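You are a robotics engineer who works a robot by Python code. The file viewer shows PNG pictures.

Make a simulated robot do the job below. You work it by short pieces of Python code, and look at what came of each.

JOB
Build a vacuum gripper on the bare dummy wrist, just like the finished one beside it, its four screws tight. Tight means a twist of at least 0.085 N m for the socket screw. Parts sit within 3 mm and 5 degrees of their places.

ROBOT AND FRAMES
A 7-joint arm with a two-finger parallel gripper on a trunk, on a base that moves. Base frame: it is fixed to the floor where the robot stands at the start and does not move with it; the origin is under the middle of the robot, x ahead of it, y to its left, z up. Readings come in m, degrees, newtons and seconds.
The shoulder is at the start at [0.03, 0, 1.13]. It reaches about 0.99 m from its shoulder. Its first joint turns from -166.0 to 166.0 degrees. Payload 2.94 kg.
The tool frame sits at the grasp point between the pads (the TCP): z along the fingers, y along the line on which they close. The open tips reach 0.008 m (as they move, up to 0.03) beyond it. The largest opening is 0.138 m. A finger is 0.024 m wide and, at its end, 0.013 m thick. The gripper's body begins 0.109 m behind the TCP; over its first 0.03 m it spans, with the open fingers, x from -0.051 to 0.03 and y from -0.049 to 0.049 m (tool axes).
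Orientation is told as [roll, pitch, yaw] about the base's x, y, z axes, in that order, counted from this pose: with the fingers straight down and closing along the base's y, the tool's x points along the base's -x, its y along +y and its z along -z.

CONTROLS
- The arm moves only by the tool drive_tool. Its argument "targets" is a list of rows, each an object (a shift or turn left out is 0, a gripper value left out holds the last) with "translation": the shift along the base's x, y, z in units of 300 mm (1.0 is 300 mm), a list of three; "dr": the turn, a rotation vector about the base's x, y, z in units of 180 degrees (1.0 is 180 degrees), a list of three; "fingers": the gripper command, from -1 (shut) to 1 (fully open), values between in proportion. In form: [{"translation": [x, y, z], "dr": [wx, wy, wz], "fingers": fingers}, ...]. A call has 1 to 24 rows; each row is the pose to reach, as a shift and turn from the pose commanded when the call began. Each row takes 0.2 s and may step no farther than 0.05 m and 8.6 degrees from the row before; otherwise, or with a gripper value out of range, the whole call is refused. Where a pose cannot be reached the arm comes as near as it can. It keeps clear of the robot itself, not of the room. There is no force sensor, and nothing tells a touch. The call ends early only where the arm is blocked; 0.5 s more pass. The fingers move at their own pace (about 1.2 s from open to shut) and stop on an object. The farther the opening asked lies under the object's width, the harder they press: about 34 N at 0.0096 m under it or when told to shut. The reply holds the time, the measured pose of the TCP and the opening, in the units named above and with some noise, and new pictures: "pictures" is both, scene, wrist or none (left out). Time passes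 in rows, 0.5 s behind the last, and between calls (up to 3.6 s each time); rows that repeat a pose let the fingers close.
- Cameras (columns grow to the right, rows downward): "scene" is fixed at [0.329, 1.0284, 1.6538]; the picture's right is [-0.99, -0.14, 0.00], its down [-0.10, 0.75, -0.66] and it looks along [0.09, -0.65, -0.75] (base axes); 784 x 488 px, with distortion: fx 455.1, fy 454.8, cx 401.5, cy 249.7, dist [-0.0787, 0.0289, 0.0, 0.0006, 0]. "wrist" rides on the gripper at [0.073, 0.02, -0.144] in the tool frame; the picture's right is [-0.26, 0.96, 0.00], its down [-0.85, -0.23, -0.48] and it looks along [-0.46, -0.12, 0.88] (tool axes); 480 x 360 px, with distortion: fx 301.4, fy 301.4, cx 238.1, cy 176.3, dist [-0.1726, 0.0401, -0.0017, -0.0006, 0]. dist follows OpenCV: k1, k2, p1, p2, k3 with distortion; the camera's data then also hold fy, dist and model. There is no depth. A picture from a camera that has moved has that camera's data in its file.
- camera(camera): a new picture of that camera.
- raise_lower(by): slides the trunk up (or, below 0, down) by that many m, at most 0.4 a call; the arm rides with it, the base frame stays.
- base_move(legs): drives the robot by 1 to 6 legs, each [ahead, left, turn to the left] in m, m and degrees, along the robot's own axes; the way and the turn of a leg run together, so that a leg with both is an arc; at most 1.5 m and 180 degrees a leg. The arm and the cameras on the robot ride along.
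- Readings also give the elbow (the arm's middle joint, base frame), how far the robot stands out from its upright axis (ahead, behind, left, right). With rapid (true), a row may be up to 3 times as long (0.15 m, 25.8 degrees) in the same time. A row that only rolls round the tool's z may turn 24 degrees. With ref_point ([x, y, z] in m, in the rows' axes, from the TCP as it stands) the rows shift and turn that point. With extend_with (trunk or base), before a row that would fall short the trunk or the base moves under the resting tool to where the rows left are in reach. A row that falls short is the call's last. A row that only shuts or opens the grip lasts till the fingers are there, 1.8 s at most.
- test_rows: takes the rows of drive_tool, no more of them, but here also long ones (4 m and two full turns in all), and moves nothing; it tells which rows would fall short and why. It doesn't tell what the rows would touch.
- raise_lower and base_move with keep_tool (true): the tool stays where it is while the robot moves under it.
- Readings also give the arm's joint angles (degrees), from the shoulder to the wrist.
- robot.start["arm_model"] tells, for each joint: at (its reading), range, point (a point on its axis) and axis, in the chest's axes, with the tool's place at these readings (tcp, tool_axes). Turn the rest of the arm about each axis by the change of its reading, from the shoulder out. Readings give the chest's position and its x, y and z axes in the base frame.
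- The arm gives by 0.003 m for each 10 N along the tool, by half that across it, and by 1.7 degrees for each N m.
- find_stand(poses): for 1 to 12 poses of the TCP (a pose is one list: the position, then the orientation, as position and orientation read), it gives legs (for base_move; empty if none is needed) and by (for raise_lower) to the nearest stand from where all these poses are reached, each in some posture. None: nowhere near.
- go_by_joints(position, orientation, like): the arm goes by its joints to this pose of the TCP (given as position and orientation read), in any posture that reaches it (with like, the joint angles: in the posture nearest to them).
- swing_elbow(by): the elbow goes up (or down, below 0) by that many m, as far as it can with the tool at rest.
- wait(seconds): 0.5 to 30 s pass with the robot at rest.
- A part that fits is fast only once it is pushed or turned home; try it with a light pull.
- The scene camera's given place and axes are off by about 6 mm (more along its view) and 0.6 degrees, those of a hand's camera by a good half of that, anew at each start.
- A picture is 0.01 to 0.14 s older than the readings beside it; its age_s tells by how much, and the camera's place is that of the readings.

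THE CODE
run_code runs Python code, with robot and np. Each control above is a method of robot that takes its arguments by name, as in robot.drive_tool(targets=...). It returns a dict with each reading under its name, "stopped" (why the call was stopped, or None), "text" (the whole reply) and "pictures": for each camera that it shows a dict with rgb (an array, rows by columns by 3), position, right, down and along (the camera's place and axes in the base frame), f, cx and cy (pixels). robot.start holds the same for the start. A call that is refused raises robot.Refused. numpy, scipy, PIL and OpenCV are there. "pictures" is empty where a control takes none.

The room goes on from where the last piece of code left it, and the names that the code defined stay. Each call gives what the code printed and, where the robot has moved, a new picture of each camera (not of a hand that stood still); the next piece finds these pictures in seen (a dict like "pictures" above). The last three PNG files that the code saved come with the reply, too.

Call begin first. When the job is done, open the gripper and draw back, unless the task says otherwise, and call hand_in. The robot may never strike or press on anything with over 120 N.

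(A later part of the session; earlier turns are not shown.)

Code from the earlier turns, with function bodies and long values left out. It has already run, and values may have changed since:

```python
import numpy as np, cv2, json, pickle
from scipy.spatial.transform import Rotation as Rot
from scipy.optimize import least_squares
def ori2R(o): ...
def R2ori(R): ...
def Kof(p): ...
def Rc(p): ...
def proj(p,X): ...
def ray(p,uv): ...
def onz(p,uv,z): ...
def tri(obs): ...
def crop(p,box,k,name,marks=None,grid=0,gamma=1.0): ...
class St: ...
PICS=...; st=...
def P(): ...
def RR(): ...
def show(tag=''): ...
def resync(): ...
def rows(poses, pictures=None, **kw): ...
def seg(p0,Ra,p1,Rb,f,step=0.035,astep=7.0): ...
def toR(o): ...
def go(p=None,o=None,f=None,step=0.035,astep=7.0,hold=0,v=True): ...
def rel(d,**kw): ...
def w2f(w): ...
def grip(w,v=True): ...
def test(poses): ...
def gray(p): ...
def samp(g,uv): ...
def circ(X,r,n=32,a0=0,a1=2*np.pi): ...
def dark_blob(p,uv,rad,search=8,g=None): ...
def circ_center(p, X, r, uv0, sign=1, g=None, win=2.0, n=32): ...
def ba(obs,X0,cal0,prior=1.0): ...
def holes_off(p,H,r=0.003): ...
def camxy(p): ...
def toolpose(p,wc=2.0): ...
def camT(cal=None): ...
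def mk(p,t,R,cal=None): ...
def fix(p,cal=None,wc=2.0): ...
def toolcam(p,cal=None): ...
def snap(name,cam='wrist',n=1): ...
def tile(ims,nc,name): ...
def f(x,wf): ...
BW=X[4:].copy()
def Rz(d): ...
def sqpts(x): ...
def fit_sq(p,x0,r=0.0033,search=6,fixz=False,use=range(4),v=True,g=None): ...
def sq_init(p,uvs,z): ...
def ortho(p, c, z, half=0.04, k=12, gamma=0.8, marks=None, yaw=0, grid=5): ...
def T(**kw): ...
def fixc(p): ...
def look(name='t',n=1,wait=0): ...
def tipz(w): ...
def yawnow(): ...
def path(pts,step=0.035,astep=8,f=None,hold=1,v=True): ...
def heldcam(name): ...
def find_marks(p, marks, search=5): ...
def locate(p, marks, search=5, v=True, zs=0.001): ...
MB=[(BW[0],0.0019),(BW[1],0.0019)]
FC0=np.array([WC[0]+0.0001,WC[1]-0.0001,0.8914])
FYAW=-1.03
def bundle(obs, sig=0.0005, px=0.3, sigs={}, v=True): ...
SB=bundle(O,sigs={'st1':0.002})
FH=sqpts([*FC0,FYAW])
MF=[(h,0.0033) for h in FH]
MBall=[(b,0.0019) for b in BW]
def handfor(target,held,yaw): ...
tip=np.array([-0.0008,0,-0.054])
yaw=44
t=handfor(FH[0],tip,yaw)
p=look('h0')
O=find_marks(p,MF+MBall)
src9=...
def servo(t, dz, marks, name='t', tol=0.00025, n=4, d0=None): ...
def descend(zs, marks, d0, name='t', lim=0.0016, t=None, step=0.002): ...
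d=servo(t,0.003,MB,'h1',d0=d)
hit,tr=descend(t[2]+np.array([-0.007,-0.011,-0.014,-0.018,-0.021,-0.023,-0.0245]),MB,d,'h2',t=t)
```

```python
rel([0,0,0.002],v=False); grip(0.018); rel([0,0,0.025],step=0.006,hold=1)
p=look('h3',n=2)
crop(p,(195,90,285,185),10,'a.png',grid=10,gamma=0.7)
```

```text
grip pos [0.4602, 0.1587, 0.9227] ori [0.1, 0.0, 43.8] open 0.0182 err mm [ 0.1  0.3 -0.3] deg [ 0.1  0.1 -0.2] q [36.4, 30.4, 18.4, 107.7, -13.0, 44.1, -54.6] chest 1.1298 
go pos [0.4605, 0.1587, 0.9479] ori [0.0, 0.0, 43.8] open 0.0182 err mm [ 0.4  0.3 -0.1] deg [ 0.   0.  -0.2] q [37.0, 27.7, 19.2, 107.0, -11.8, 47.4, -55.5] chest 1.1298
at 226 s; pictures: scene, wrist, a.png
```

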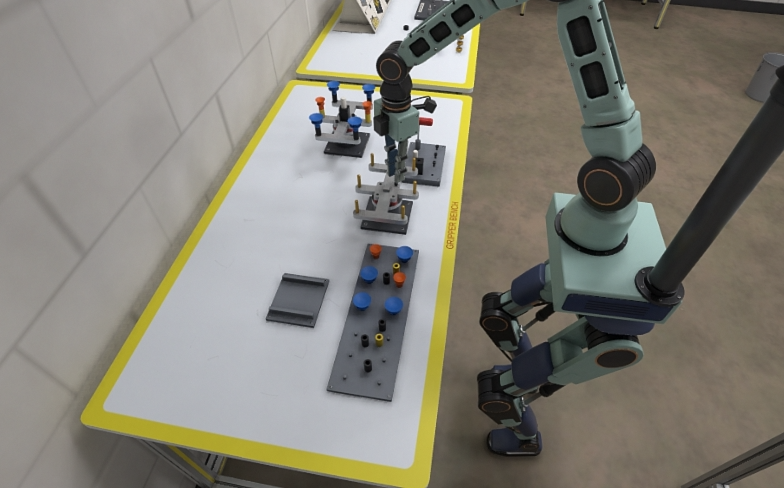

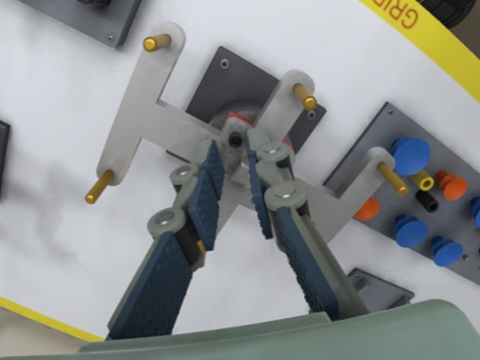

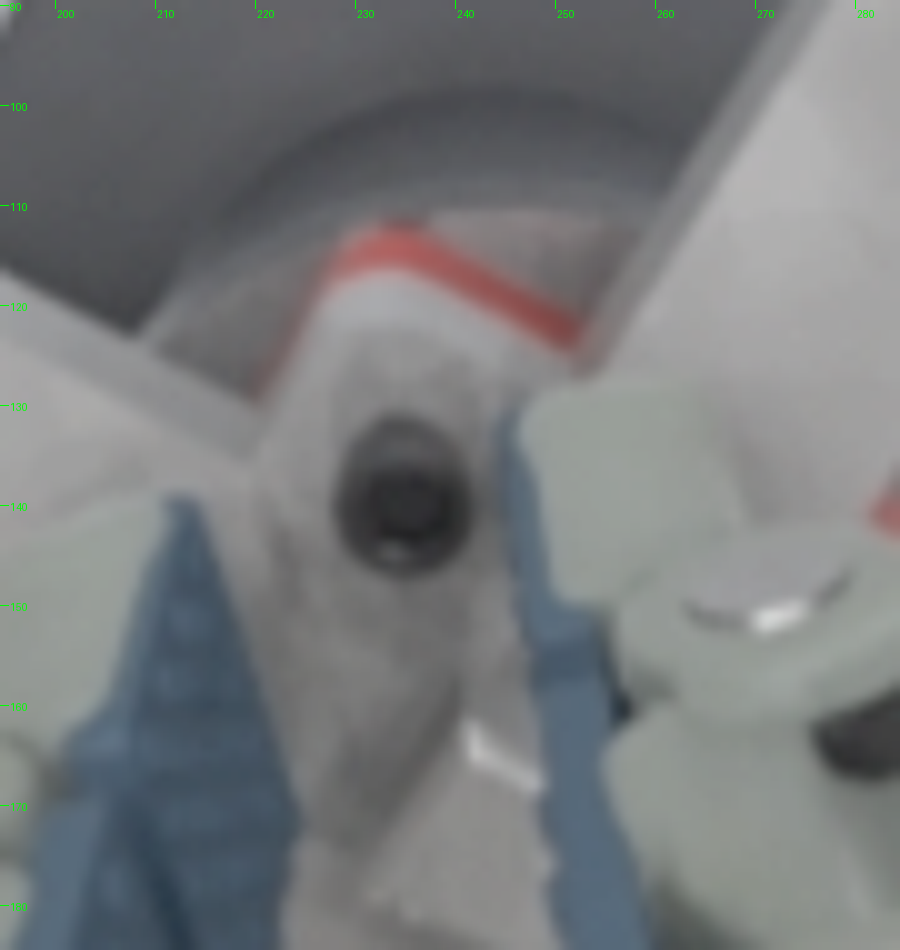

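```python
src10=r'''
def hull_model(p,circles,sp=1.0,n=48):
    Xs=np.vstack([circ(X,r,n) for X,r in circles]); uv=proj(p,Xs)
    idx=cv2.convexHull(uv.astype(np.float32),returnPoints=False).ravel(); c=uv[idx].mean(0)
    Pts=[];N=[]; acc=0
    for a,b in zip(idx,np.roll(idx,-1)):
        e=uv[b]-uv[a]; L=np.linalg.norm(e)
        if L<1e-6: continue
        nn=np.array([e[1],-e[0]])/L; nn*=np.sign(nn@(uv[a]-c))
        while acc<L: Pts.append(Xs[a]+(Xs[b]-Xs[a])*acc/L); N.append(nn); acc+=sp
        acc-=L
    return np.array(Pts),np.array(N)
def edge_meas(img,uv,N,sign,win):
    t=np.linspace(-win,win,int(win*8)+1); I=samp(img,uv[:,None,:]+N[:,None,:]*t[None,:,None])
    G=np.clip(sign*np.gradient(I,t,axis=1),0,None)
    k=G.argmax(1); Wn=np.abs(t[None,:]-t[k][:,None])<=1.5; G2=(G*Wn)**2
    d=(G2*t).sum(1)/(G2.sum(1)+1e-9); s=G.max(1)
    inside=(uv[:,0]>win+1)&(uv[:,0]<img.shape[1]-win-2)&(uv[:,1]>win+1)&(uv[:,1]<img.shape[0]-win-2)
    return uv+N*d[:,None],s*inside*(np.abs(d)<win-0.5)
def chan(p,kind):
    a=p['rgb'].astype(float); R,G,B=a[...,0],a[...,1],a[...,2]
    return {'gold':(R+G)/2-B,'blue':B-R,'orange':R-(G+B)/2,'dark':-a.mean(2),'light':a.mean(2),'red':R-G}[kind]
PINR=0.0035; PINH=0.036; PINC=0.001
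PINXY=np.array([[-55,-90,0],[-70,0,0],[-55,90,0],[55,-90,0],[70,0,0],[55,90,0]])/1000.
def pinpos(): return PINXY@Rz(FYAW).T+FC0
def pin_circles(X,z0=0,r=None,h=None):
    r=PINR if r is None else r; h=PINH if h is None else h
    return [(X+[0,0,z0],r),(X+[0,0,h-PINC],r),(X+[0,0,h],r-PINC)]
def locate2(p,pins=range(6),marks=None,v=True,zs=0.003,d0=None,extra=[],ret=False):
    marks=MBall if marks is None else marks
    y=np.zeros(6); 
    if d0 is not None: y[:3]=d0
    img=chan(p,'gold'); cam=lambda y: mk(p,p['t']+y[:3],Rot.from_rotvec(y[3:]).as_matrix()@p['Rt'])
    items=[(pin_circles(pinpos()[i]),img,8) for i in pins]+[(c,chan(p,k),th) for c,k,th in extra]
    for it,win in enumerate([4,2.5,2.0]):
        q=cam(y); E=[]
        for c,im,th in items:
            u=proj(q,c[-1][0])[0]
            if not(0<u[0]<480 and 0<u[1]<330): continue
            X,N=hull_model(q,c); m,s=edge_meas(im,proj(q,X),N,-1,win); k=s>th
            if k.sum()>8: E.append((X[k],N[k],m[k]))
        O=find_marks(q,marks,4 if it==0 else 2)
        if E: X,N,m=[np.vstack([e[i] for e in E]) for i in range(3)]
        def f(y):
            q=cam(y); r=[(proj(q,Xm)[0]-uv)/0.15 for Xm,uv in O]
            if E: r.append(((proj(q,X)-m)*N).sum(1)/0.6)
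            return np.concatenate(r+[y[:2]/0.003,[y[2]/zs],y[3:]/0.002])
        s=least_squares(f,y,x_scale=0.001,loss='cauchy',f_scale=1.0); y=s.x
    if v: print('loc2 bolts',len(O),'sil',len(E),'d mm',(y[:3]*1000).round(2),'deg',np.degrees(y[3:]).round(2),'medres %.2f'%np.median(np.abs(s.fun[:-6])*0.6))
    if ret: return y,cam(y)
    return y
'''
open('h10.py','w').write(src10); exec(src10)
def fit_sil(p,circf,x0,kind,th,wins=(4,2.5,2),prior=None,sel=None,v=False,sign=-1):
    img=chan(p,kind) if isinstance(kind,str) else kind; x=np.array(x0,float)
    for win in wins:
        X,N=hull_model(p,circf(x)); uv=proj(p,X); m,s=edge_meas(img,uv,N,sign,win); k=s>th
        if sel is not None: k&=sel(uv,N,X)
        N,m=N[k],m[k]
        def f(x):
            U=proj(p,np.vstack([circ(c,r,64) for c,r in circf(x)]))
            r=((U@N.T).max(0)-(m*N).sum(1))/0.3
            return np.r_[r,(x-x0)/prior] if prior is not None else r
        s_=least_squares(f,x,x_scale=0.001,loss='cauchy',f_scale=1.0); x=s_.x
    res=np.median(np.abs(s_.fun[:k.sum()]))*0.3
    if v: print('sil n',k.sum(),'of',len(k),'res %.2f'%res,(x*1000).round(2))
    fit_sil.last=(m,k.sum(),len(k),res)
    return x
import inspect
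for n in ['w7','w8','h0','h3']:
    p=fixc(n); d,yw=locate(p,MBall[:3] if n[0]=='w' else MB,zs=0.002); q=mk(p,p['t']+d,Rz(yw)@p['Rt'])
    for i,X in enumerate(pinpos()):
        u=proj(q,X+[0,0,0.036])[0]
        if 10<u[0]<470 and 10<u[1]<300:
            try:
                x=fit_sil(q,lambda x:pin_circles(X+[x[0],x[1],0],0,x[2],x[3]),np.array([0,0,0.0035,0.036]),'gold',8,prior=np.array([.01,.01,.01,.01])); print(n,i,(x*1000).round(2),fit_sil.last[1:])
            except Exception as e: pass
for n in ['w7','w8','h0','h1','h2','h3']: locate2(fixc(n))
```

```text
locate n 2 d mm [ 0.22  0.93 -0.57] yaw 0.11 res 0.02
w7 0 [ 0.22 -0.45  3.54 36.41] (np.int64(91), 91, np.float64(0.22245749838295126))
w7 1 [ 0.88 -4.7   4.11  1.  ] (np.int64(41), 41, np.float64(0.15299664381647918))
w7 2 [ 0.07  0.02  3.55 37.24] (np.int64(84), 84, np.float64(0.16118534475668334))
w7 3 [ 2.95  0.51  1.44 36.56] (np.int64(71), 72, np.float64(0.12268325230638766))
w7 4 [ 0.17  0.03  3.43 36.71] (np.int64(83), 83, np.float64(0.12841938436764622))
numpy/_core/fromnumeric.py:3860: RuntimeWarning: Mean of empty slice.
  return _methods._mean(a, axis=axis, dtype=dtype,
numpy/_core/_methods.py:144: RuntimeWarning: invalid value encountered in scalar divide
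  ret = ret.dtype.type(ret / rcount)
w7 5 [ 0.   0.   3.5 36. ] (np.int64(0), 87, np.float64(nan))
locate n 3 d mm [-0.03  0.77 -0.27] yaw 0.10 res 0.01
w8 0 [-0.01 -0.66  3.57 36.32] (np.int64(94), 94, np.float64(0.20389458327196763))
w8 3 [ 0.   0.   3.5 36. ] (np.int64(0), 85, np.float64(nan))
w8 4 [ 0.37  0.06  3.44 36.99] (np.int64(83), 83, np.float64(0.1248305315309608))
w8 5 [ 0.   0.   3.5 36. ] (np.int64(0), 88, np.float64(nan))
locate n 2 d mm [-0.73  0.97 -0.37] yaw -0.21 res 0.03
h0 0 [ 0.17 -0.01  3.36 37.3 ] (np.int64(66), 66, np.float64(0.1672909275399981))
h0 1 [ 0.16  0.25  3.44 37.55] (np.int64(67), 67, np.float64(0.1347713104045738))
h0 2 [ 0.09  0.8   3.61 36.62] (np.int64(86), 86, np.float64(0.13744031994417583))
h0 3 [ 0.79 -0.17  3.44 36.77] (np.int64(85), 85, np.float64(0.11062573457900271))
h0 4 [ 0.   0.   3.5 36. ] (np.int64(0), 79, np.float64(nan))
h0 5 [ 0.   0.   3.5 36. ] (np.int64(0), 79, np.float64(nan))
locate n 2 d mm [ 0.48  1.1  -0.01] yaw -0.21 res 0.03
h3 0 [ 0.34  0.13  3.44 36.82] (np.int64(71), 71, np.float64(0.19549694186241595))
h3 1 [ 0.23  0.3   3.5  37.33] (np.int64(73), 73, np.float64(0.17417138215580508))
h3 2 [ 0.09  0.59  3.64 36.78] (np.int64(93), 93, np.float64(0.15373416077412116))
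h3 3 [ 0.79  0.08  3.45 36.63] (np.int64(90), 90, np.float64(0.10638562039191868))
h3 4 [ 0.4   0.61  3.84 37.08] (np.int64(31), 88, np.float64(0.24446726132126173))
h3 5 [ 0.   0.   3.5 36. ] (np.int64(0), 83, np.float64(nan))
loc2 bolts 2 sil 5 d mm [-0.03  0.7  -1.43] deg [ 0.14 -0.15  0.11] medres 0.23
loc2 bolts 4 sil 3 d mm [-0.12  0.51 -1.5 ] deg [ 0.15 -0.11  0.13] medres 0.17
loc2 bolts 2 sil 4 d mm [-0.86  0.79 -1.81] deg [ 0.1  -0.12 -0.22] medres 0.18
loc2 bolts 2 sil 4 d mm [ 0.03  1.37 -1.2 ] deg [ 0.14 -0.12 -0.21] medres 0.18
loc2 bolts 1 sil 5 d mm [0.29 1.24 0.89] deg [ 0.16 -0.16 -0.23] medres 0.21
loc2 bolts 2 sil 5 d mm [ 0.21  0.71 -1.21] deg [ 0.18 -0.19 -0.26] medres 0.21
at 226 s; pictures: none, as the robot has not moved
```

```python
import warnings; warnings.filterwarnings('ignore')
PINH=0.037
for n in ['w7','w8','h0','h1','h2','h3']: locate2(fixc(n))
S2=SB['s2']
path([([0.46,0.159,1.0],44),([0.377,-0.02,1.0],-1),([S2[0]+0.001,S2[1],0.90],-1)],f=w2f(0.022),v=False)
go([S2[0]+0.001,S2[1],0.866],step=0.01,hold=1); p=look('sc5',n=2)
def screw_c(x,z=0.8335): return [(np.array([x[0],x[1],z-0.0005]),0.005),(np.array([x[0],x[1],z-0.006]),0.005),(np.array([x[0],x[1],0.8195]),0.003)]
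for n,s0 in [('sc1',SB['s1']),('sc2',SB['s1']),('sc5',S2)]:
    x=fit_sil(fixc(n),screw_c,s0[:2],'dark',3,v=True)
crop(p,(195,110,275,180),12,'a.png',grid=10,gamma=0.7,marks=proj(p,hull_model(p,screw_c(x),2)[0]))
```

```text
loc2 bolts 2 sil 5 d mm [-0.    0.68 -0.63] deg [ 0.16 -0.1   0.11] medres 0.21
loc2 bolts 4 sil 3 d mm [-0.07  0.51 -0.85] deg [ 0.14 -0.03  0.13] medres 0.19
loc2 bolts 2 sil 4 d mm [-0.8   0.8  -1.06] deg [ 0.08 -0.05 -0.22] medres 0.17
loc2 bolts 2 sil 4 d mm [ 0.07  1.38 -0.52] deg [ 0.11 -0.04 -0.21] medres 0.15
loc2 bolts 1 sil 5 d mm [0.3  1.25 1.75] deg [ 0.15 -0.07 -0.23] medres 0.18
loc2 bolts 2 sil 5 d mm [ 0.26  0.73 -0.47] deg [ 0.15 -0.09 -0.25] medres 0.19
go pos [0.3773, -0.0234, 0.8647] ori [0.0, 0.0, -0.8] open 0.0222 err mm [ 0.1  0.9 -1.3] deg [0.  0.  0.2] q [48.5, 39.0, 4.4, 101.9, -4.4, 39.3, -40.8] chest 1.1298 
sil n 49 of 54 res 0.70 [377.51  15.23]
sil n 49 of 59 res 0.51 [376.72  14.83]
sil n 50 of 56 res 0.46 [376.54 -24.9 ]
at 230 s; pictures: scene, wrist, a.png
```

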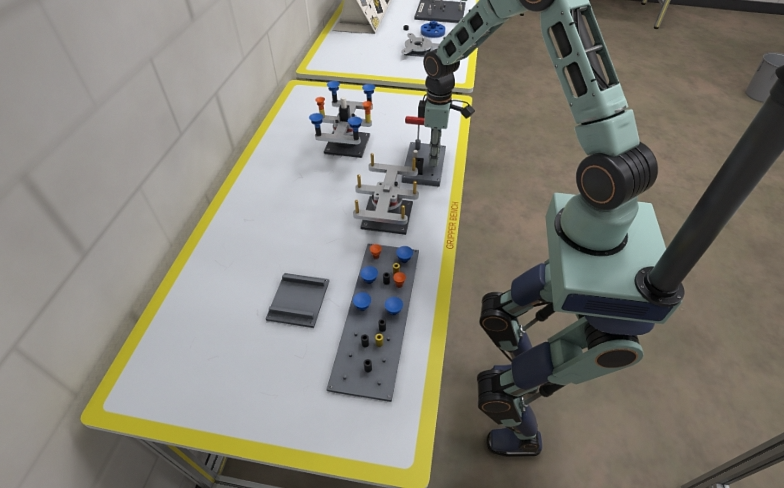

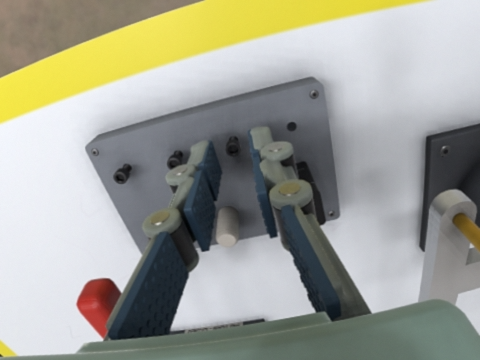

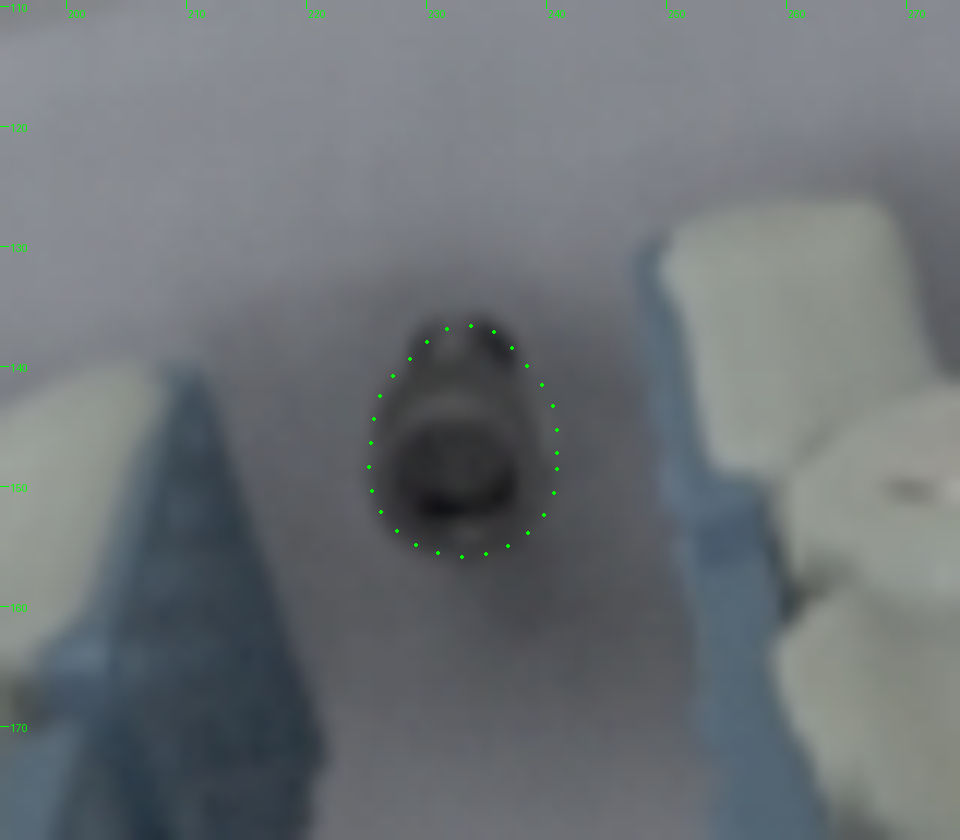

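```python
def screw_c(x,z=0.8335): return [(np.array([x[0],x[1],z-0.0003]),0.0046),(np.array([x[0],x[1],z-0.006]),0.0046),(np.array([x[0],x[1],0.8195]),0.0031)]
for n,s0 in [('sc1',SB['s1']),('sc2',SB['s1']),('sc5',S2)]:
    x=fit_sil(fixc(n),screw_c,s0[:2],'dark',3,v=True); print(n,((x-PICS[n]['cmd'][:2])*1000).round(2))
def tip_meas(name):
    g=gray(PICS[name]); 
    v=np.arange(127,139,0.1); I=samp(g,np.c_[233.6+0*v,v]); I2=samp(g,np.c_[231.8+0*v,v])
    def e(I,t):
        G=np.clip(-np.gradient(I),0,None); k=G.argmax(); w=(np.abs(t-t[k])<1.5)*G**2; return (w*t).sum()/w.sum()
    u=np.arange(226,234,0.1); J=samp(g,np.c_[u,137.5+0*u])
    return round(e(I,v),2),round(e(I2,v),2),round(e(J,u),2)
def pick_screw(x,tag):
    go([x[0],x[1],0.8567],step=0.004,hold=1,v=False); p=look(tag+'a')
    x2=fit_sil(p,screw_c,x,'dark',3); print('at grasp',((x2-st.C[:2])*1000).round(2))
    grip(0.0); rel([0,0,0.04],step=0.004,hold=1,v=False); p=look(tag+'b',n=2); print('tip',tip_meas(tag+'b'),'ref',tip_meas('sc4'))
    tile([crop(PICS[n],(205,115,265,180),8,None,grid=10,gamma=0.6) for n in [tag+'a',tag+'b','sc4']],3,'a.png')
    return x2-st.C[:2]
pick_screw(x+[0.0005,0],'s2')
```

```text
sil n 51 of 52 res 0.42 [377.55  15.24]
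sc1 [ 0.75 -0.26]
sil n 53 of 57 res 0.47 [377.32  15.14]
sc2 [-1.17  0.17]
sil n 50 of 54 res 0.45 [375.82 -25.13]
sc5 [-1.39 -0.81]
at grasp [-0.47  0.4 ]
grip pos [0.3756, -0.0261, 0.8565] ori [0.0, 0.1, -0.8] open 0.0102 err mm [-0.7 -1.  -0.2] deg [0.  0.1 0.2] q [48.6, 40.1, 4.3, 101.9, -4.5, 38.3, -40.9] chest 1.1298 
tip (np.float64(134.62), np.float64(135.46), np.float64(231.42)) ref (np.float64(132.96), np.float64(134.02), np.float64(230.46))
at 235 s; pictures: scene, wrist, a.png
```

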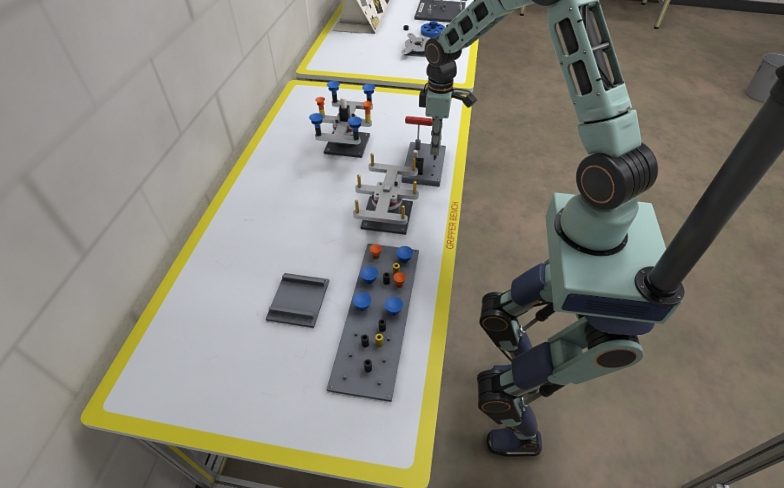

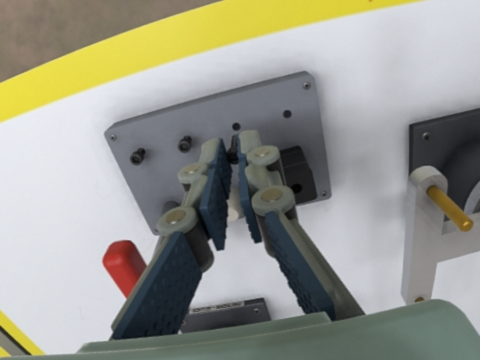

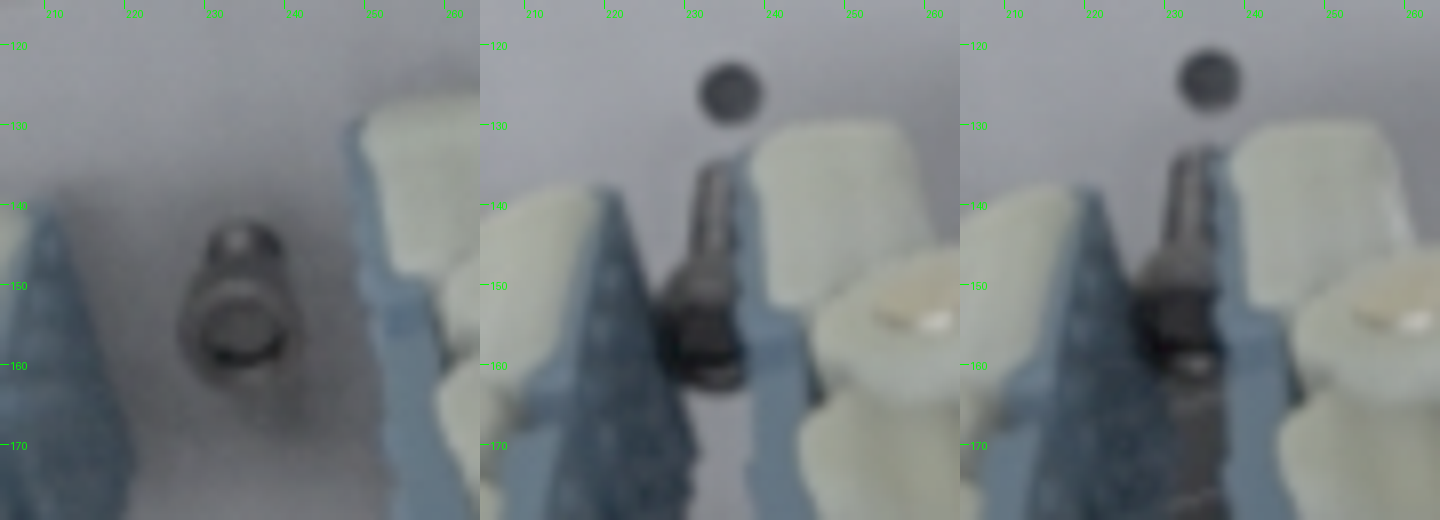

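```python
src11=r'''
LOC=dict(pins=range(6),extra=[],marks=None)
def servo(t,dz,name='t',tol=0.0003,n=5,d0=None,gain=0.55):
    goal=np.array(t)+[0,0,dz]; d=np.zeros(3) if d0 is None else d0[:3]
    if d0 is not None: go(goal-d,step=0.004,v=False)
    for i in range(n):
        p=look(name); y=locate2(p,v=False,d0=d,**LOC); d=y[:3]; e=st.C+d-goal
        print(' servo err mm',(e*1000).round(2))
        if np.linalg.norm(e[:2])<tol or i==n-1: break
        go(st.C-e*gain,v=False)
    return d
def descend(dzs,t,d0,name='t',lim=0.0016,step=0.002):
    d=d0
    for dz in dzs:
        z=t[2]+dz
        go([st.C[0],st.C[1],z-d0[2]],step=step,v=False); p=look(name); d=locate2(p,v=False,zs=0.006,d0=d,**LOC)[:3]
        e=P()-st.C; tr=st.C+d
        print(' dz %.1f true %.1f lag cam %.1f read %.1f'%(dz*1000,(tr[2]-t[2])*1000,(d[2]-d0[2])*1000,(e[2]-d0[2])*1000),'xy',((tr-t)[:2]*1000).round(2),st.r['orientation'],st.r['opening'])
        if d[2]-d0[2]>lim or e[2]-d0[2]>lim+0.002: return True,tr
    return False,tr
'''
open('h11.py','w').write(src11); exec(src11)
def put_screw(j,tip,yaw,tag):
    t=handfor(FH[j],tip,yaw)
    path([([st.C[0],st.C[1],1.0],None),([t[0],t[1],1.0],yaw)],v=False)
    go(t+[0,0,0.016],step=0.012,hold=1,v=False)
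    y=locate2(look(tag+'h0'),**LOC)
    d=servo(t,0.003,tag+'h1',d0=y)
    hit,tr=descend([0,-0.002,-0.004,-0.008,-0.011,-0.014,-0.018,-0.021,-0.023,-0.0245],t,d,tag+'h2')
    tile([crop(PICS[n],(205,110,265,175),8,None,grid=10,gamma=0.7) for n in [tag+'h0',tag+'h1',tag+'h2']],3,'a.png')
    ok=tr[2]-t[2]<-0.0205
    print('hit',hit,'depth',tr[2]-t[2],'ok',ok)
    if hit: rel([0,0,0.002],v=False)
    if ok:
        grip(0.018,v=False); rel([0,0,0.025],step=0.006,hold=1,v=False); p=look(tag+'h3'); crop(p,(165,70,315,220),6,'b.png',grid=10,gamma=0.7)
    return ok,t,d
ok,t,d=put_screw(2,[0.0001,0.0002,-0.054],44,'s2')
```

```text
loc2 bolts 2 sil 3 d mm [ 0.13  0.5  -0.41] deg [ 0.03  0.02 -0.1 ] medres 0.16
 servo err mm [ 0.11  0.38 -0.09]
 servo err mm [ 0.11 -0.67  0.06]
 servo err mm [-1.19  0.1  -0.24]
 servo err mm [-0.13  0.32 -0.01]
 servo err mm [-0.15  0.35 -0.16]
 dz 0.0 true 0.4 lag cam 0.4 read 0.6 xy [-0.22  0.35] [0.1, -0.1, 43.9] 0.0102
 dz -2.0 true -2.2 lag cam -0.2 read 1.0 xy [-0.16 -0.72] [0.1, -0.1, 43.9] 0.0102
 dz -4.0 true -4.3 lag cam -0.3 read 0.2 xy [-0.21  0.34] [0.1, -0.1, 43.9] 0.0102
 dz -8.0 true -7.9 lag cam 0.1 read 0.8 xy [0.95 0.44] [0.1, -0.1, 43.9] 0.0102
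 dz -11.0 true -10.6 lag cam 0.4 read 0.8 xy [0.99 0.2 ] [0.1, -0.1, 43.9] 0.0102
 dz -14.0 true -14.0 lag cam -0.0 read 0.7 xy [-0.05 -0.38] [0.1, -0.1, 43.9] 0.0102
 dz -18.0 true -17.8 lag cam 0.2 read -0.5 xy [ 0.01 -0.47] [0.1, -0.1, 43.9] 0.0102
 dz -21.0 true -21.4 lag cam -0.4 read -0.0 xy [0.23 0.29] [0.0, -0.1, 43.9] 0.0102
 dz -23.0 true -22.7 lag cam 0.3 read 0.7 xy [-0.19  0.54] [0.3, -0.1, 43.9] 0.0102
 dz -24.5 true -22.7 lag cam 1.8 read 2.2 xy [-0.19  0.49] [0.3, -0.1, 43.9] 0.0102
hit True depth -0.022660442595723307 ok True
at 250 s; pictures: scene, wrist, a.png, b.png
```

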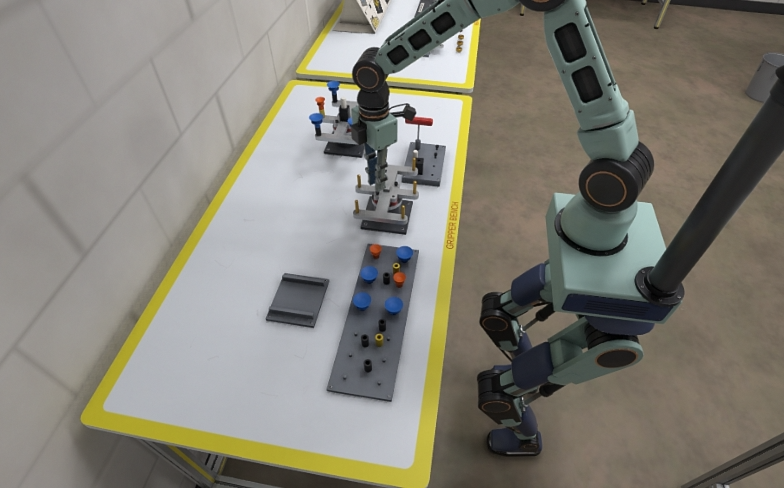

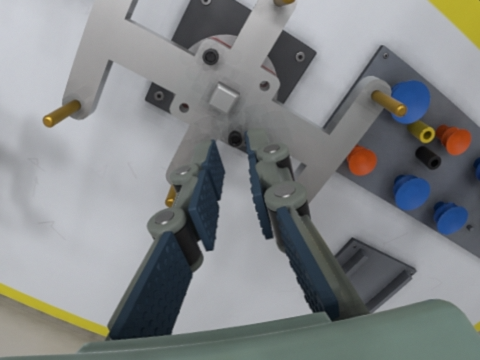

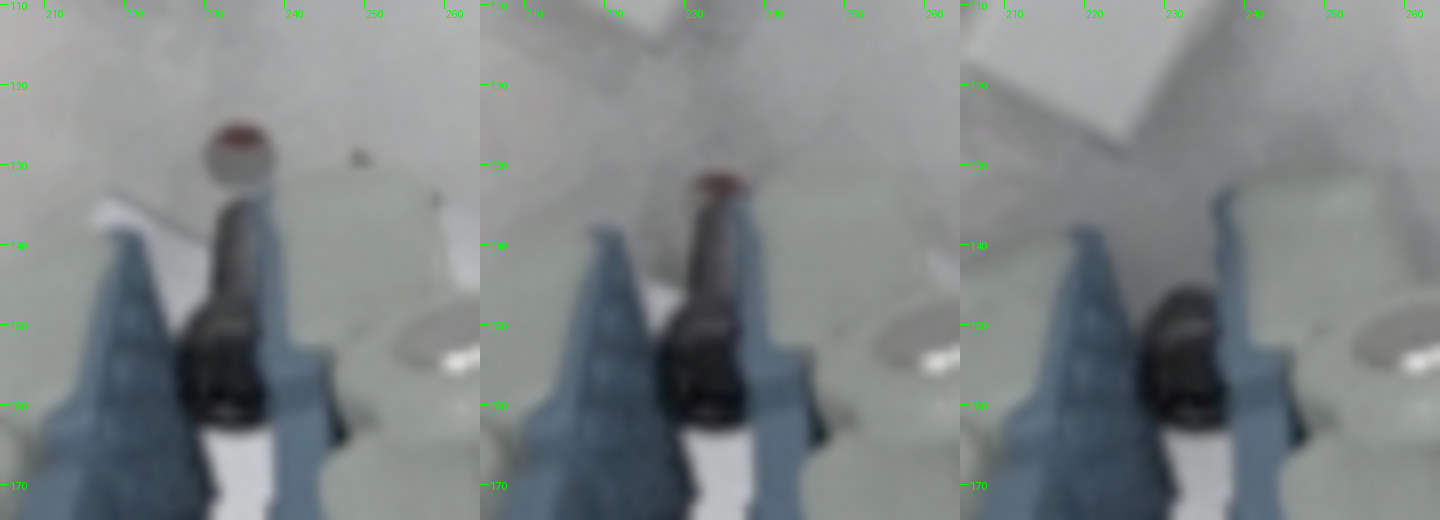

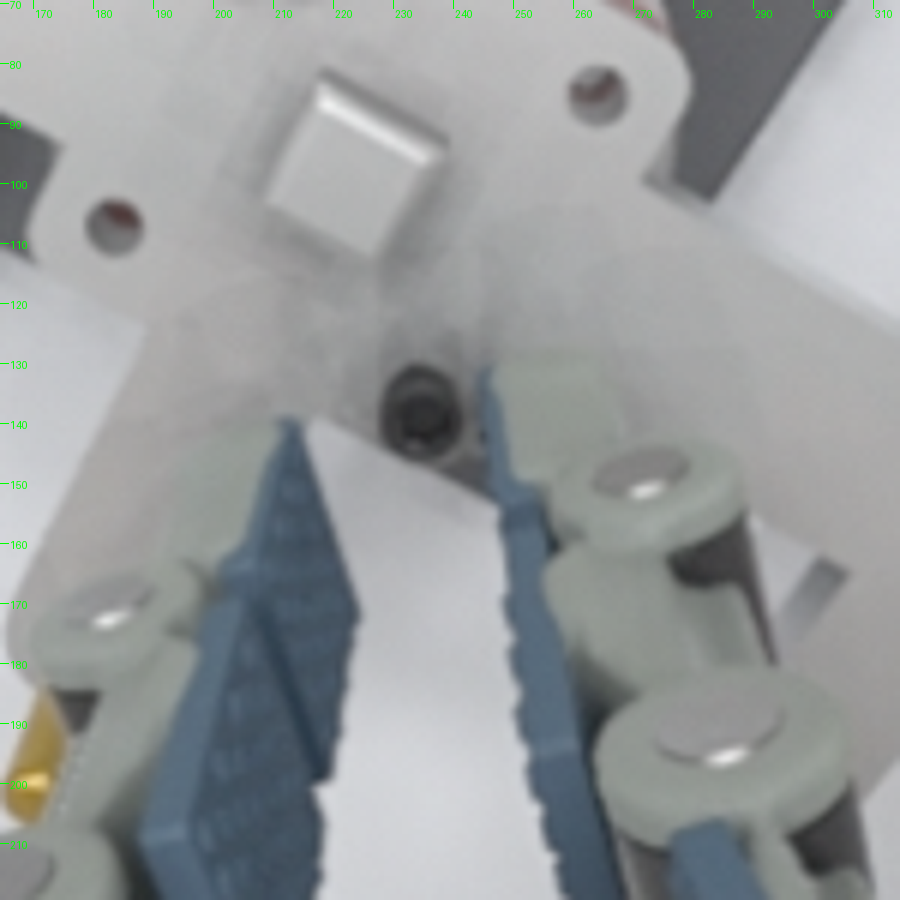

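```python
hc=heldcam('f0')
s=least_squares(lambda x:np.r_[proj(hc,[-x[0],x[1],x[2]])[0]-(188,221),proj(hc,[x[0],x[1],x[2]])[0]-(208,258)],[0.014,-0.015,0.02],x_scale=0.001); print('knuckle',s.x,s.fun)
s=least_squares(lambda x:np.r_[proj(hc,[-x[0],-x[1],x[2]])[0]-(187,215),proj(hc,[-x[0],x[1],x[2]])[0]-(257.5,200)],[0.014,0.015,0.02],x_scale=0.001); print('caps',s.x,s.fun)
KC=np.array([0.4328,-0.1003])
tile([ortho(fix(n),KC,z,0.05,6,grid=10) for z in (0.925,0.933) for n in ['st1','st2','sc0']],3,'a.png')
```

```text
knuckle [ 0.0105 -0.0138  0.0502] [ 1.4429 -0.6307 -1.5684  0.7046]
caps [0.0131 0.0138 0.0503] [ 0.0505  0.2347 -0.0505 -0.2257]
at 250 s; pictures: a.png
```

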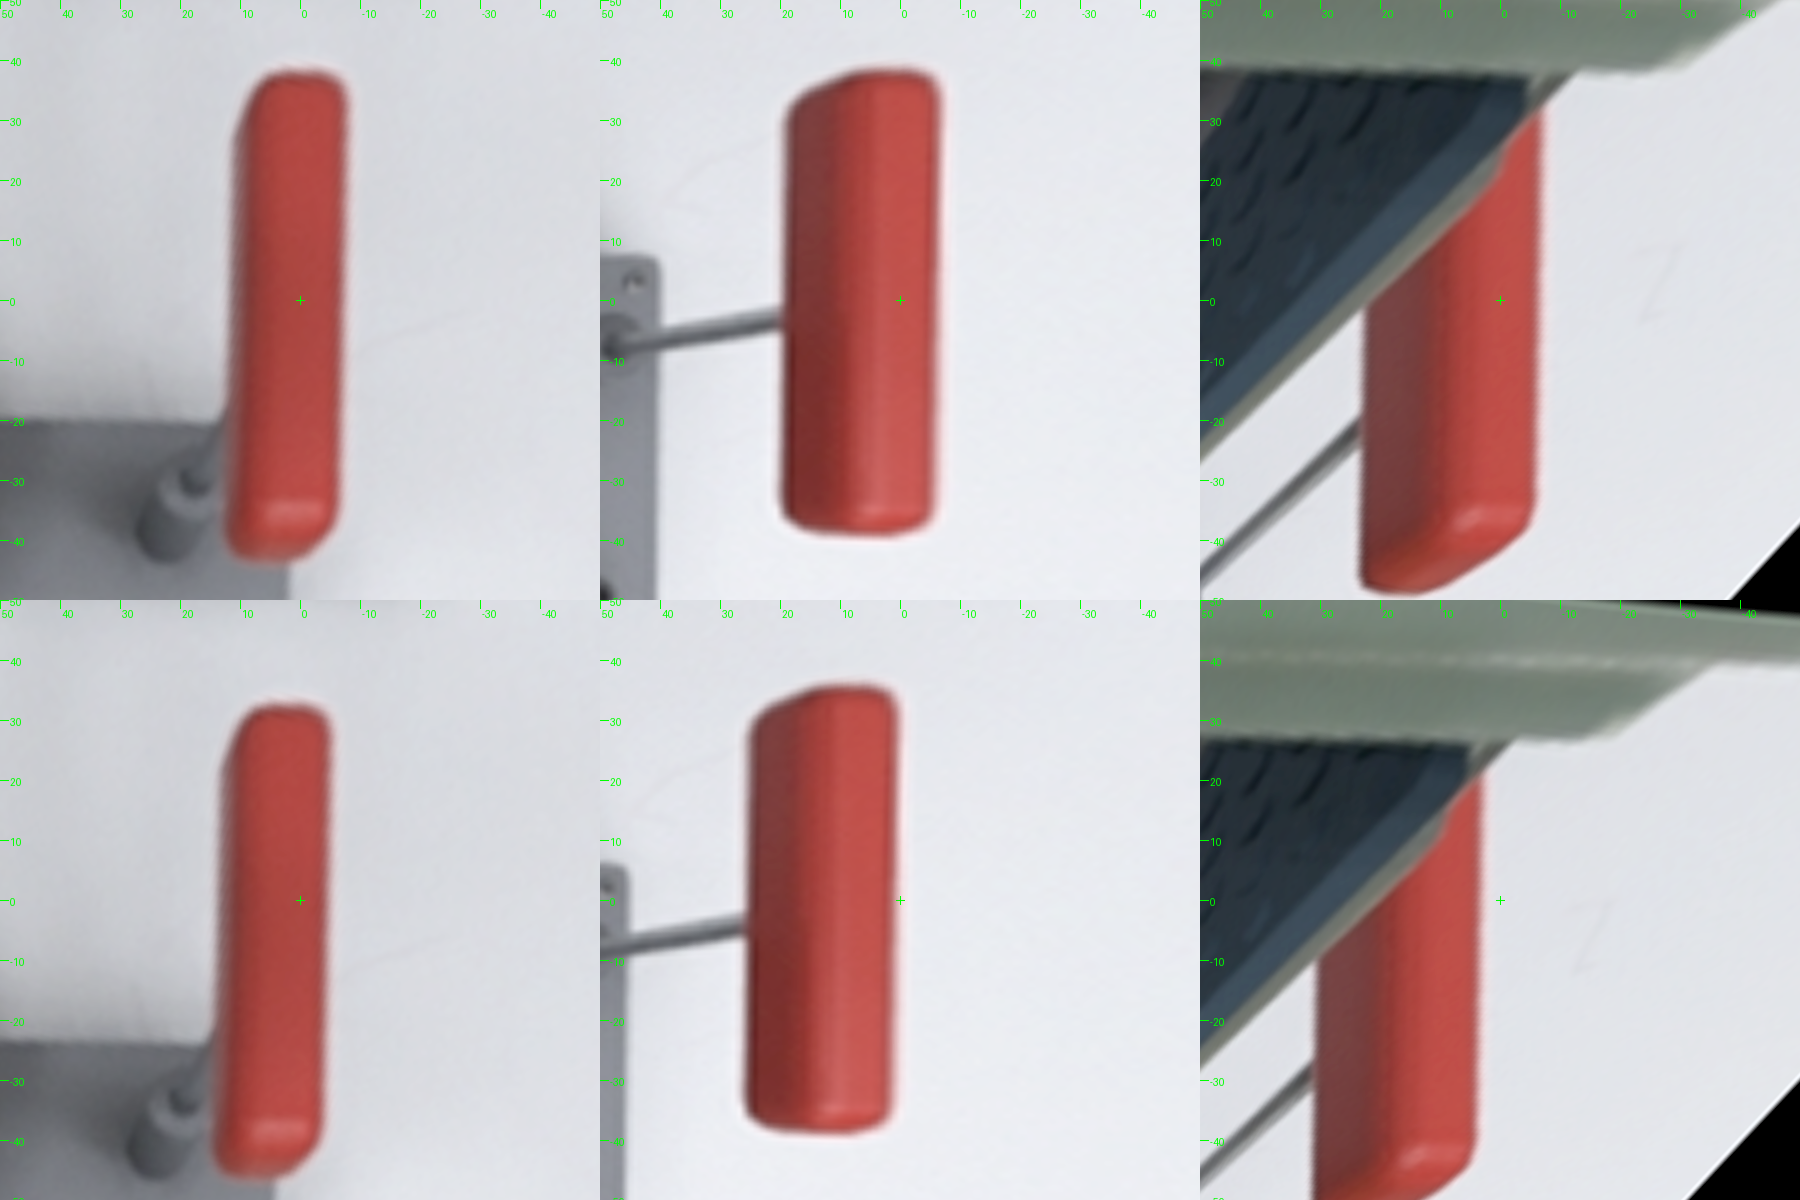

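```python
def hover_screw(S,tag):
    path([([st.C[0],st.C[1],1.0],None),([S[0],S[1],1.0],-1)],f=w2f(0.022),v=False)
    go([S[0]+0.0003,S[1],0.89],step=0.02,v=False)
    go([S[0]+0.0003,S[1],0.866],step=0.008,hold=1); p=look(tag+'0',n=2)
    x=fit_sil(p,screw_c,S[:2],'dark',3,v=True); print(((x-S[:2])*1000).round(2))
    assert np.linalg.norm(x-S[:2])<0.0025 and fit_sil.last[1]>35
    return x
x=hover_screw(SB['s3'],'s3'); e=pick_screw(x+[0.0003,0],'s3')
```

```text
go pos [0.3763, -0.0639, 0.8651] ori [0.1, 0.0, -1.1] open 0.0225 err mm [ 0.6  0.3 -0.9] deg [ 0.1 -0.  -0.1] q [51.4, 42.3, 4.2, 95.3, -4.0, 42.7, -44.2] chest 1.1288 
sil n 51 of 54 res 0.42 [374.95 -64.16]
[-0.44  0.04]
at grasp [-0.61 -0.09]
grip pos [0.3757, -0.0632, 0.8566] ori [0.1, 0.0, -1.1] open 0.0098 err mm [ 0.5  1.  -0.1] deg [ 0.1 -0.  -0.1] q [51.4, 43.2, 4.1, 95.3, -4.1, 41.7, -44.2] chest 1.1288 
tip (np.float64(134.12), np.float64(134.58), np.float64(230.15)) ref (np.float64(132.96), np.float64(134.02), np.float64(230.46))
at 260 s; pictures: scene, wrist, a.png
```

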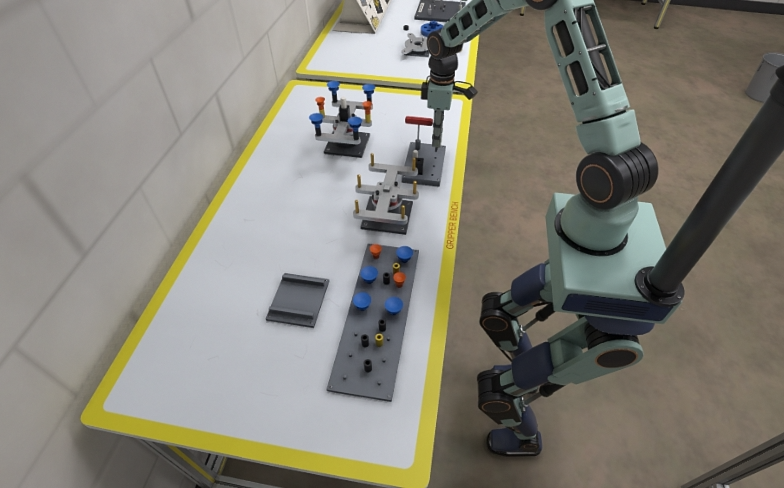

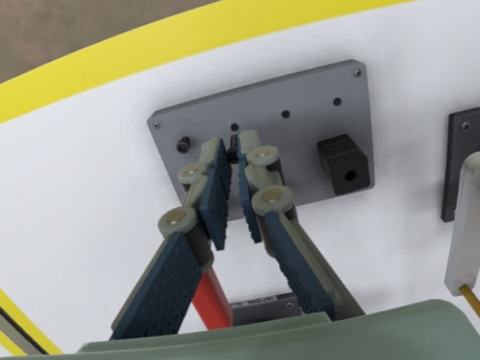

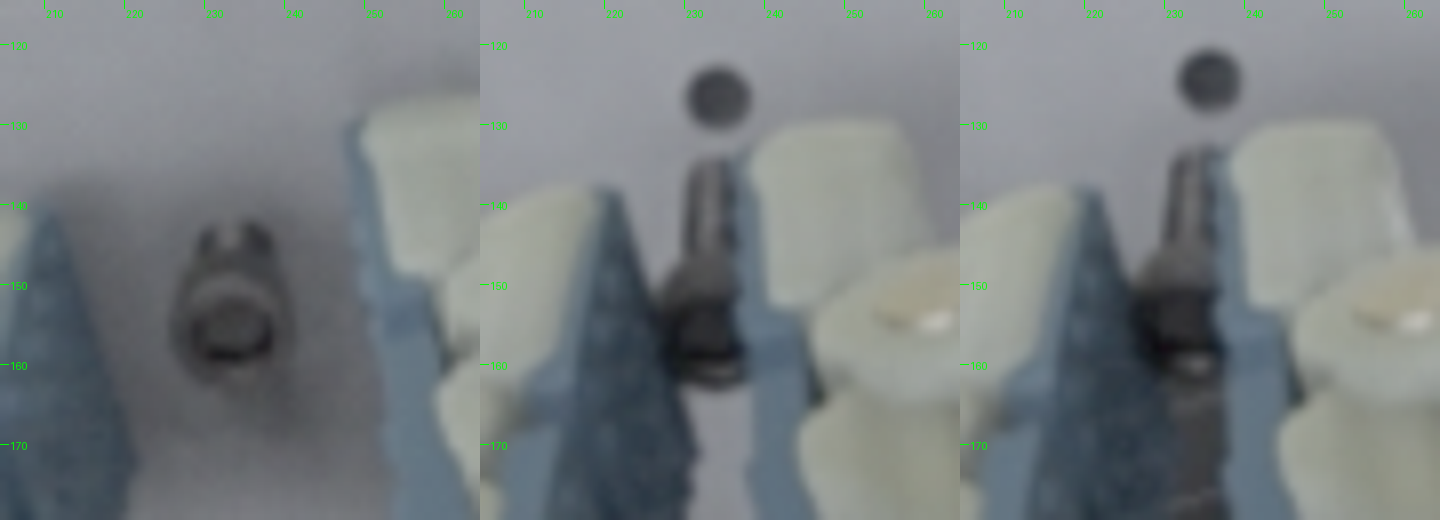

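```python
ok,t,d=put_screw(1,[-0.0004,-0.0004,-0.054],-46,'s3')
```

```text
loc2 bolts 2 sil 6 d mm [-0.54  0.31 -1.12] deg [0.06 0.01 0.06] medres 0.20
 servo err mm [ 0.88 -0.6   0.31]
 servo err mm [-0.03 -0.19 -0.14]
 dz 0.0 true 0.8 lag cam 0.8 read 1.5 xy [ 0.08 -0.39] [-0.1, 0.0, -45.8] 0.0098
 dz -2.0 true -1.3 lag cam 0.7 read 1.4 xy [ 0.1  -0.47] [-0.1, 0.0, -45.8] 0.0098
 dz -4.0 true -3.9 lag cam 0.1 read 0.7 xy [-0.04  0.12] [-0.1, 0.0, -45.8] 0.0098
 dz -8.0 true -7.3 lag cam 0.7 read 1.1 xy [ 0.11 -0.12] [-0.1, 0.0, -45.8] 0.0098
 dz -11.0 true -11.2 lag cam -0.2 read 0.5 xy [ 0.09 -0.3 ] [-0.1, 0.1, -45.8] 0.0098
 dz -14.0 true -14.3 lag cam -0.3 read -1.1 xy [ 0.03 -0.06] [-0.1, 0.0, -45.8] 0.0098
 dz -18.0 true -18.3 lag cam -0.3 read 0.7 xy [-0.17 -0.05] [-0.1, 0.1, -45.8] 0.0098
 dz -21.0 true -20.5 lag cam 0.5 read 1.5 xy [-0.24 -0.01] [-0.1, 0.2, -45.8] 0.0098
 dz -23.0 true -22.2 lag cam 0.8 read 2.2 xy [-0.59  0.12] [0.0, 0.1, -45.8] 0.0098
 dz -24.5 true -22.2 lag cam 2.3 read 3.7 xy [-0.6   0.11] [0.0, 0.0, -45.8] 0.0098
hit True depth -0.022220473917143213 ok True
at 274 s; pictures: scene, wrist, a.png, b.png
```

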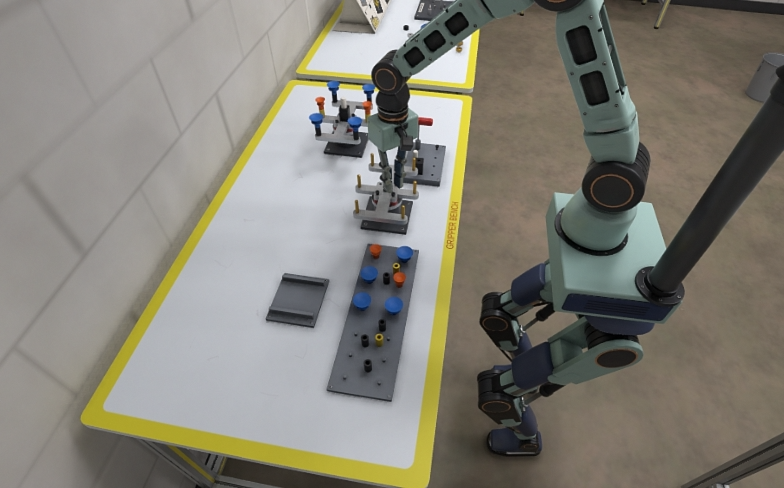

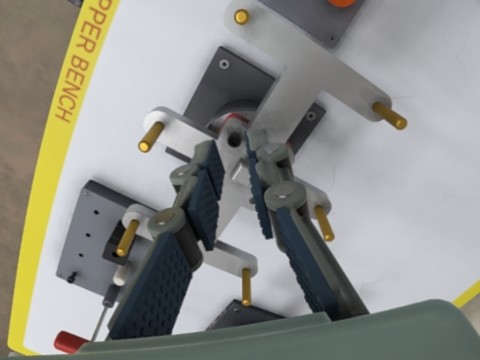

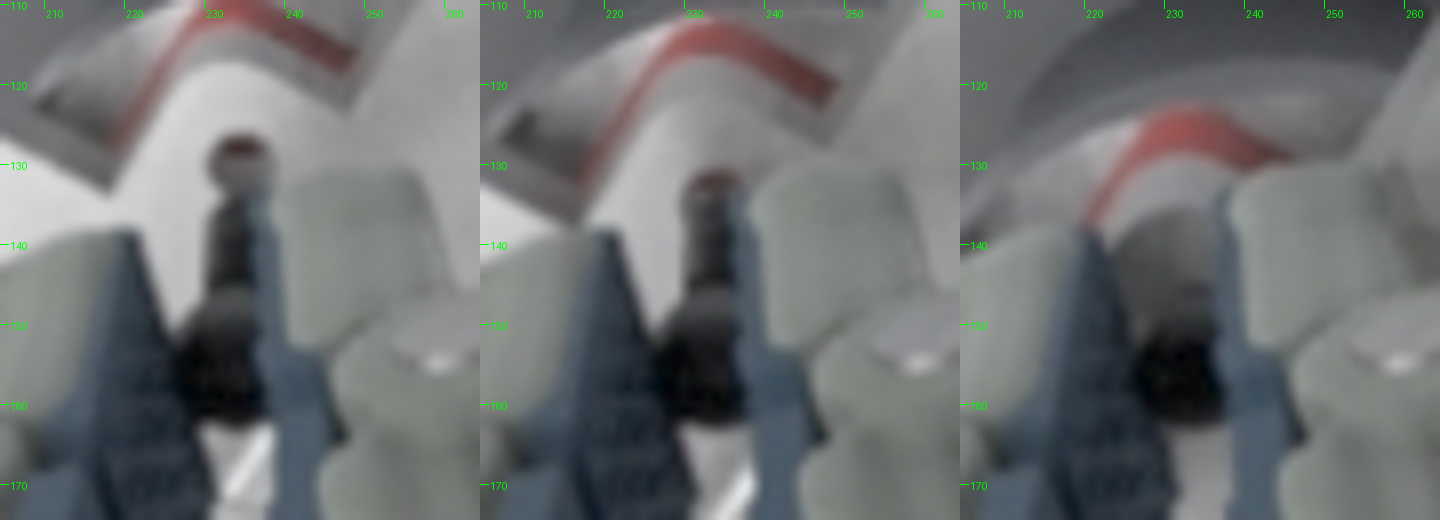

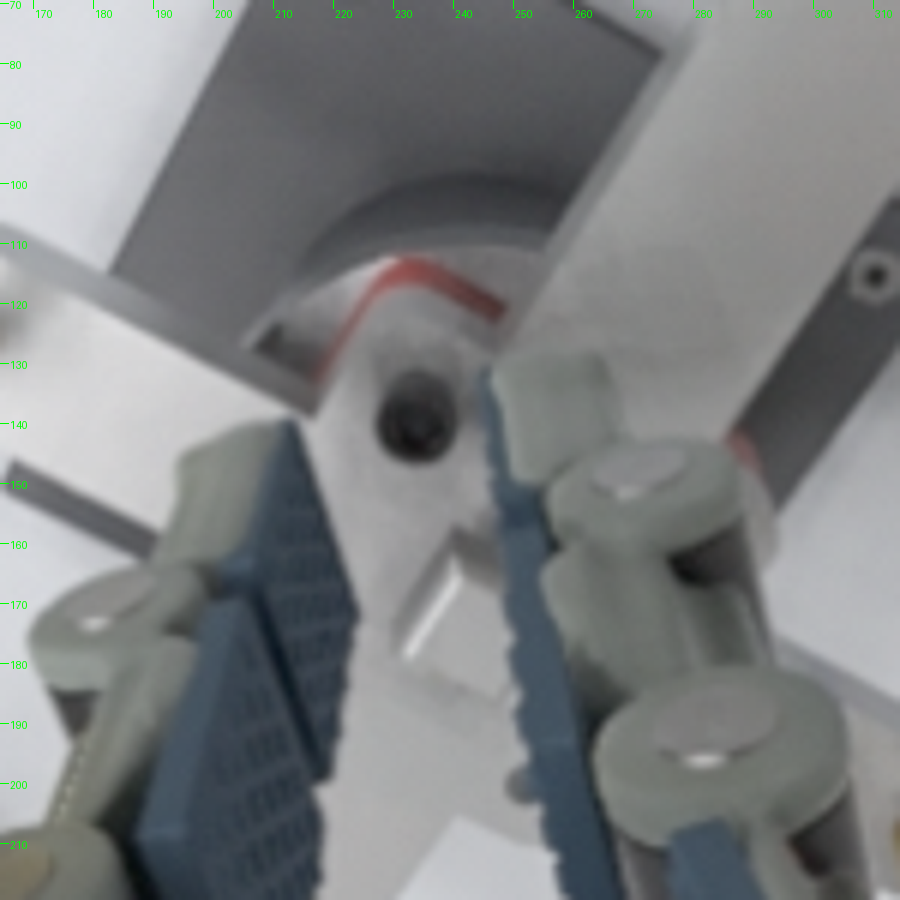

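```python
x=hover_screw(SB['s4'],'s4'); e=pick_screw(x+[0.0003,0],'s4')
```

```text
go pos [0.3765, -0.1039, 0.8647] ori [0.2, -0.2, -1.0] open 0.0222 err mm [ 1.5  0.4 -1.3] deg [ 0.2 -0.2  0. ] q [54.1, 45.9, 4.3, 87.8, -4.0, 46.5, -47.4] chest 1.128 
sil n 50 of 54 res 0.42 [ 374.47 -104.64]
[-0.2  -0.38]
at grasp [0.53 0.1 ]
grip pos [0.3759, -0.105, 0.8559] ori [0.2, -0.2, -1.0] open 0.0099 err mm [ 1.1 -0.4 -0.8] deg [ 0.2 -0.2  0. ] q [54.1, 47.0, 4.2, 87.7, -4.1, 45.6, -47.4] chest 1.128 
tip (np.float64(134.34), np.float64(135.56), np.float64(230.86)) ref (np.float64(132.96), np.float64(134.02), np.float64(230.46))
at 284 s; pictures: scene, wrist, a.png
```

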